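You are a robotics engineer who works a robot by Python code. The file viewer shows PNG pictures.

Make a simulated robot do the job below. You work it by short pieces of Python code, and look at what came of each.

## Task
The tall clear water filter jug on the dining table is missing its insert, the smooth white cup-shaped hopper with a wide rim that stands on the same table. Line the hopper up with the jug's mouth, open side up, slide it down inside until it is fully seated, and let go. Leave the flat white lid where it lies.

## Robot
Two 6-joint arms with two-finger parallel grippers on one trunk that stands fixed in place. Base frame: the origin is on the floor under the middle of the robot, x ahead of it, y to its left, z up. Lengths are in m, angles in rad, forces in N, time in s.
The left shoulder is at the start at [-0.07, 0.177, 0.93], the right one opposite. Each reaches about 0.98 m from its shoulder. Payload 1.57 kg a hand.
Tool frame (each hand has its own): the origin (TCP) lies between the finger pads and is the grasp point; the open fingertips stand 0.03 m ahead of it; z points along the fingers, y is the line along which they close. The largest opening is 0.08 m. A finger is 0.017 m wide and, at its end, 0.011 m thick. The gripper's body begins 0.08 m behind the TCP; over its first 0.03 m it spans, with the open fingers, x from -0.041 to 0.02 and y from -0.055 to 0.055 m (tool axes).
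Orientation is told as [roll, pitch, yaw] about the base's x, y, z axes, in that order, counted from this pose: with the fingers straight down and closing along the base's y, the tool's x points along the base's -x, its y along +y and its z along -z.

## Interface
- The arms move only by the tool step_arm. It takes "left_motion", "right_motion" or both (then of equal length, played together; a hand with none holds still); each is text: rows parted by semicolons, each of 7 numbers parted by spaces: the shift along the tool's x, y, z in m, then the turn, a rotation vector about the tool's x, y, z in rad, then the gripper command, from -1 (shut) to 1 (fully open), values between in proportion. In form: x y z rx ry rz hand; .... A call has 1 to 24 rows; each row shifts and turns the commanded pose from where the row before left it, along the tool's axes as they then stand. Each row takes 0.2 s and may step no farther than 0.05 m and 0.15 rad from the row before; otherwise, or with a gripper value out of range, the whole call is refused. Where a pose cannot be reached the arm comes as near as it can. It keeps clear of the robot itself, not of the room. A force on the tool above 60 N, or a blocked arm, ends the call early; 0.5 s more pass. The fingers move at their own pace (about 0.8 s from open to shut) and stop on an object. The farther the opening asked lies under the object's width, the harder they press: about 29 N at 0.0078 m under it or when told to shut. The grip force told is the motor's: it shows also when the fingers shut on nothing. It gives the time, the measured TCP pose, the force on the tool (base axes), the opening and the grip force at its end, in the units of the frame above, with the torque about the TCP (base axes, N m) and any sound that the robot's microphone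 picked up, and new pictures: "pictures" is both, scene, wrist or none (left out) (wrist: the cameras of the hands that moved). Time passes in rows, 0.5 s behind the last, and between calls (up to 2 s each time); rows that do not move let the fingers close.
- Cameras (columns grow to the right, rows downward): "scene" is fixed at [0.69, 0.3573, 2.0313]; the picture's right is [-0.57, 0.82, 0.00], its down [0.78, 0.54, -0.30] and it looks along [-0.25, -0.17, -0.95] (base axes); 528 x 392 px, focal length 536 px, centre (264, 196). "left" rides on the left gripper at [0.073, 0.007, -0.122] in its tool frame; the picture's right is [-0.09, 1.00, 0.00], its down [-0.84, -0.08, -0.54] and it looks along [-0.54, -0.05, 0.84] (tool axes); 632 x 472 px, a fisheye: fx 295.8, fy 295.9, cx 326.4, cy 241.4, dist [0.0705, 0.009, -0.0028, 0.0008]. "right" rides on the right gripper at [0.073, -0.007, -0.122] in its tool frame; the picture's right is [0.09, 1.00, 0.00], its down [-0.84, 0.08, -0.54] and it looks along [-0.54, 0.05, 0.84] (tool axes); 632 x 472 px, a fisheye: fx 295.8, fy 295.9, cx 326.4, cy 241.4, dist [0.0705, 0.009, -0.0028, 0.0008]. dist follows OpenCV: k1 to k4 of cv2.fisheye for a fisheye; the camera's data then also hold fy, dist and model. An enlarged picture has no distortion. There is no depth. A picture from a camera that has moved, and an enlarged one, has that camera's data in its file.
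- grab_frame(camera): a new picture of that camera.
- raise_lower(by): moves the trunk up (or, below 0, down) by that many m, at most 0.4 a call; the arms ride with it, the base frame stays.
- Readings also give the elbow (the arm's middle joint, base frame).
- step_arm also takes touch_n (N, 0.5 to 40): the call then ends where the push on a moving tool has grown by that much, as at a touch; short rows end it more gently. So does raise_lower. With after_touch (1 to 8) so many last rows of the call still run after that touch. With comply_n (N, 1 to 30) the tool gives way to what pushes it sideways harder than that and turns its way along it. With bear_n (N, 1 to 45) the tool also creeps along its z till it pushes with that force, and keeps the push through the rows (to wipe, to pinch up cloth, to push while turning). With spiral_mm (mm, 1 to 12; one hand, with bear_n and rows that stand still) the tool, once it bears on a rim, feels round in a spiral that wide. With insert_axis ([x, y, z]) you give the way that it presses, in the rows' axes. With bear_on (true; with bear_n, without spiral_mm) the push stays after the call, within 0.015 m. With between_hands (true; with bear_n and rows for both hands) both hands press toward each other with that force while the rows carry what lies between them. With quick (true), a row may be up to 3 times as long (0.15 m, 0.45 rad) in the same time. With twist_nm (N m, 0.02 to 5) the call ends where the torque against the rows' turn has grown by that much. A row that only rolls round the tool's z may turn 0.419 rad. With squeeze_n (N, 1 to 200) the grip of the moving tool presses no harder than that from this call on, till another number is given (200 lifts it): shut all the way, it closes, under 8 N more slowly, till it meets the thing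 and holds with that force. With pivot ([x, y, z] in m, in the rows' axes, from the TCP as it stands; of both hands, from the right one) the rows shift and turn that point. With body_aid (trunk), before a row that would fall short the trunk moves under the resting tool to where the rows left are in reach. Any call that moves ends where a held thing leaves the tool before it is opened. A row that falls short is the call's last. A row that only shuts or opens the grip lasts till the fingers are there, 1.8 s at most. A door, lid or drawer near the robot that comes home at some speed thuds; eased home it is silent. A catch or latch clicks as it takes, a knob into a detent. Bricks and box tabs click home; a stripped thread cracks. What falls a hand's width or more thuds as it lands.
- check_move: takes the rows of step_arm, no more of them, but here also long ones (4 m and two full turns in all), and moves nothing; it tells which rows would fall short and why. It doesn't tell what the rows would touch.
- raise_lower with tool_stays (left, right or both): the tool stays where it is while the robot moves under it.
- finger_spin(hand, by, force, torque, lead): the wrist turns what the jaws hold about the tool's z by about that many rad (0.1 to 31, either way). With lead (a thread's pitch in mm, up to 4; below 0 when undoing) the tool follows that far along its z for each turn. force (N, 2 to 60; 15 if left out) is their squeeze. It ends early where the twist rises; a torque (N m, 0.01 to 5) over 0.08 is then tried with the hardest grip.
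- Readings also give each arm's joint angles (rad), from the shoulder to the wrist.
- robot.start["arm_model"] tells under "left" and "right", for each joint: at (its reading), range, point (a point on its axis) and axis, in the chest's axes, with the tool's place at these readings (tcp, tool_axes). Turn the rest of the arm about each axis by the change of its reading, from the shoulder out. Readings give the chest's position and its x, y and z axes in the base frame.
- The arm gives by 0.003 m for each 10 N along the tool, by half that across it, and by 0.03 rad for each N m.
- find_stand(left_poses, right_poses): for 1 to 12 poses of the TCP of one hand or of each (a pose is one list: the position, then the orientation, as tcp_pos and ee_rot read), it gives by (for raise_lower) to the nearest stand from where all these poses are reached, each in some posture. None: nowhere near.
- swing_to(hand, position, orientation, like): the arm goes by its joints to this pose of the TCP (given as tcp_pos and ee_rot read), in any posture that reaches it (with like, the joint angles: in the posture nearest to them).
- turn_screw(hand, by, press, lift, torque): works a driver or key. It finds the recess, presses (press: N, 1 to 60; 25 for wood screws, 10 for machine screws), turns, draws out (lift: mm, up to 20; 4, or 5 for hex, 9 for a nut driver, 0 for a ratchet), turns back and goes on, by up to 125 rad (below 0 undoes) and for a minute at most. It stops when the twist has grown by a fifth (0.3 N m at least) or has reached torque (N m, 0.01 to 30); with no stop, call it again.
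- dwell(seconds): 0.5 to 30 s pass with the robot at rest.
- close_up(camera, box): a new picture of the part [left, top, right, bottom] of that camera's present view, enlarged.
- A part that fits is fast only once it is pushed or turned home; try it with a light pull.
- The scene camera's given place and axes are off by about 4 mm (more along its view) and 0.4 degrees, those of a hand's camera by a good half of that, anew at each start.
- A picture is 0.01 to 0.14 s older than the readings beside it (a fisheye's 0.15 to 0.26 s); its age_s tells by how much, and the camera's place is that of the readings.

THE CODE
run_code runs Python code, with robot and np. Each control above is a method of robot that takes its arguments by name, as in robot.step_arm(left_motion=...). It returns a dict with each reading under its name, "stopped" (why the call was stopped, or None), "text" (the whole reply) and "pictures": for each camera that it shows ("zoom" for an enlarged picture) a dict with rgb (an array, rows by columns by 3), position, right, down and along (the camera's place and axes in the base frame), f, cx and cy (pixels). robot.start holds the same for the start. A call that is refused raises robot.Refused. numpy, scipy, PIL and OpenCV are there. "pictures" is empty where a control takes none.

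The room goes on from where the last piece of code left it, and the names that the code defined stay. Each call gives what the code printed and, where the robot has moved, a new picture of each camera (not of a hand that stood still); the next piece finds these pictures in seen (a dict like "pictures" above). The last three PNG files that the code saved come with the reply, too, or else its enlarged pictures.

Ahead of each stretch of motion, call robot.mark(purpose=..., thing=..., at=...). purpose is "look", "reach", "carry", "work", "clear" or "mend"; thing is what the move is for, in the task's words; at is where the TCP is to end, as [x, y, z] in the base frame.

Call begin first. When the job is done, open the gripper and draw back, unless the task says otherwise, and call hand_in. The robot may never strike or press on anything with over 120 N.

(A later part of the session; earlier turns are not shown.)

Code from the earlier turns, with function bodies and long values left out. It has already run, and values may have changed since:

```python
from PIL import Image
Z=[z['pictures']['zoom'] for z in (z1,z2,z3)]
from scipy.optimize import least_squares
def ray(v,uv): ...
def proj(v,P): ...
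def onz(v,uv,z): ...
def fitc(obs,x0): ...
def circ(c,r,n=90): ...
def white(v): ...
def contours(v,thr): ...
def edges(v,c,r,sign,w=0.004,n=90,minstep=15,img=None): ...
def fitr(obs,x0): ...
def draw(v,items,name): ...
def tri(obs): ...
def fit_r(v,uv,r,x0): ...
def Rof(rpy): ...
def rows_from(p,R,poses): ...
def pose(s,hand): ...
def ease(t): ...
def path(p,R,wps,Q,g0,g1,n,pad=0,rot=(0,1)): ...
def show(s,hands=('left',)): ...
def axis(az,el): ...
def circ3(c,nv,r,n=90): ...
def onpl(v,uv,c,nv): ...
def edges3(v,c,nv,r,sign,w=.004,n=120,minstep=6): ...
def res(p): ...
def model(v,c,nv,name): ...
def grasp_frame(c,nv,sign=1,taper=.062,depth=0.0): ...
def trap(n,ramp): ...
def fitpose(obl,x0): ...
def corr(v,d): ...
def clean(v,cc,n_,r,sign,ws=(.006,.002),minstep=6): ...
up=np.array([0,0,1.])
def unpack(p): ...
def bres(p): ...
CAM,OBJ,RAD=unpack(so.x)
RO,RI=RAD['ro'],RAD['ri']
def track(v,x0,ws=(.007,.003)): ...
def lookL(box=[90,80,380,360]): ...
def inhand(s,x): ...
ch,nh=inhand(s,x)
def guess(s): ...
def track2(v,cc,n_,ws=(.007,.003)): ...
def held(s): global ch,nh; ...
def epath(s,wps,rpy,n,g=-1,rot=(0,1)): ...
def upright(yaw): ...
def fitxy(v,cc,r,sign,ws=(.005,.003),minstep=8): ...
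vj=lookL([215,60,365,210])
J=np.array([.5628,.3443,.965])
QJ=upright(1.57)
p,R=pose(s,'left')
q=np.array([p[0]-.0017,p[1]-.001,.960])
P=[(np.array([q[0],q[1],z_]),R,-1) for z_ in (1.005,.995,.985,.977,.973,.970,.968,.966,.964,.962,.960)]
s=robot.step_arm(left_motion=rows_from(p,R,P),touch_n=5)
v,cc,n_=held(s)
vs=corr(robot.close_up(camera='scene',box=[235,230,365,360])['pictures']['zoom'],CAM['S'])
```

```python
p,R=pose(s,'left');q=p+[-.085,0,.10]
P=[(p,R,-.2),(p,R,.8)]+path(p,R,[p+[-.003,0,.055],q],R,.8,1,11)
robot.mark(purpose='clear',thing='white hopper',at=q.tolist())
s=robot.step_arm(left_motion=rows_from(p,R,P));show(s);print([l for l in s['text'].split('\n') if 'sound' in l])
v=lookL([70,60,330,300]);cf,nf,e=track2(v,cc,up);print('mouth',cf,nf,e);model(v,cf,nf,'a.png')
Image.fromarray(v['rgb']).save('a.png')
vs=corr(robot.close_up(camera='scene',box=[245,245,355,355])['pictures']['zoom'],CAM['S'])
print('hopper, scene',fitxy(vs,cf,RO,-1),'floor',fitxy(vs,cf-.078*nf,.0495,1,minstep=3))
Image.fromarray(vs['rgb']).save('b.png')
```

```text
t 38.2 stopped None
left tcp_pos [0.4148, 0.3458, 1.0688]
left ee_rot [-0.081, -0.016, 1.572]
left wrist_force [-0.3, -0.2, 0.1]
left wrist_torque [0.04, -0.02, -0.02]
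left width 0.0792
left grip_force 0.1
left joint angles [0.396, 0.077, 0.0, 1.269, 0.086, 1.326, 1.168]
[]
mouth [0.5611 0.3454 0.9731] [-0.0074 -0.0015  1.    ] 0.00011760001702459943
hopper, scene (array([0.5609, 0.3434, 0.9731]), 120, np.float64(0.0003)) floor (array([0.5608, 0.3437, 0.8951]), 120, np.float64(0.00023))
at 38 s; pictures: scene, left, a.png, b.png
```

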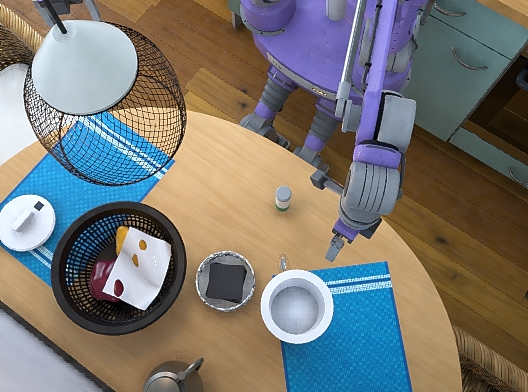

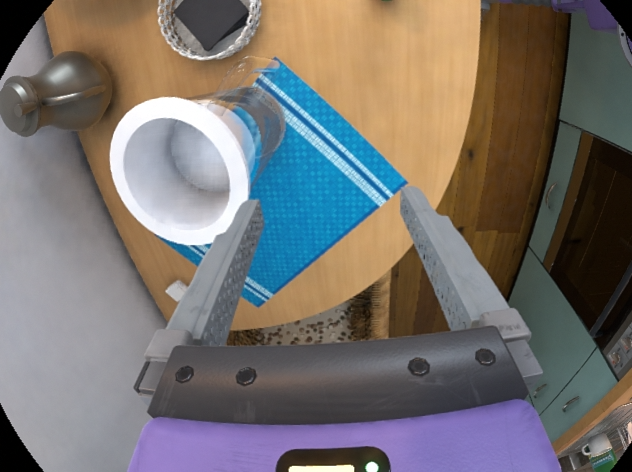

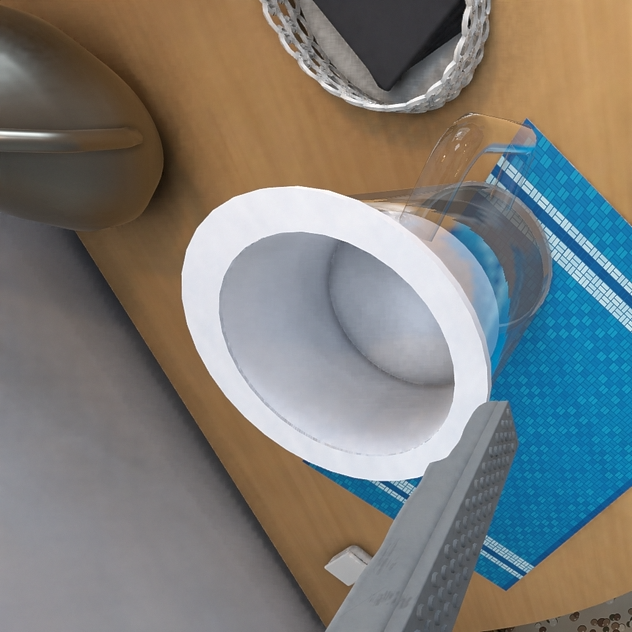

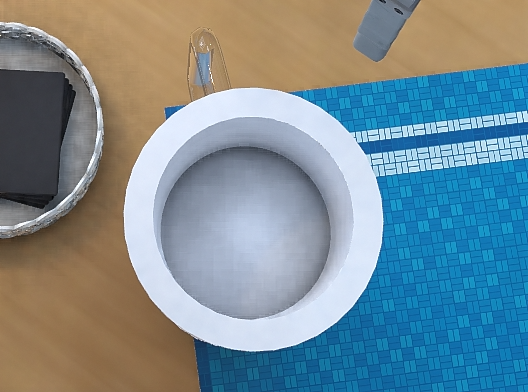

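Request:
hand_in()

```text
Handed in.
```

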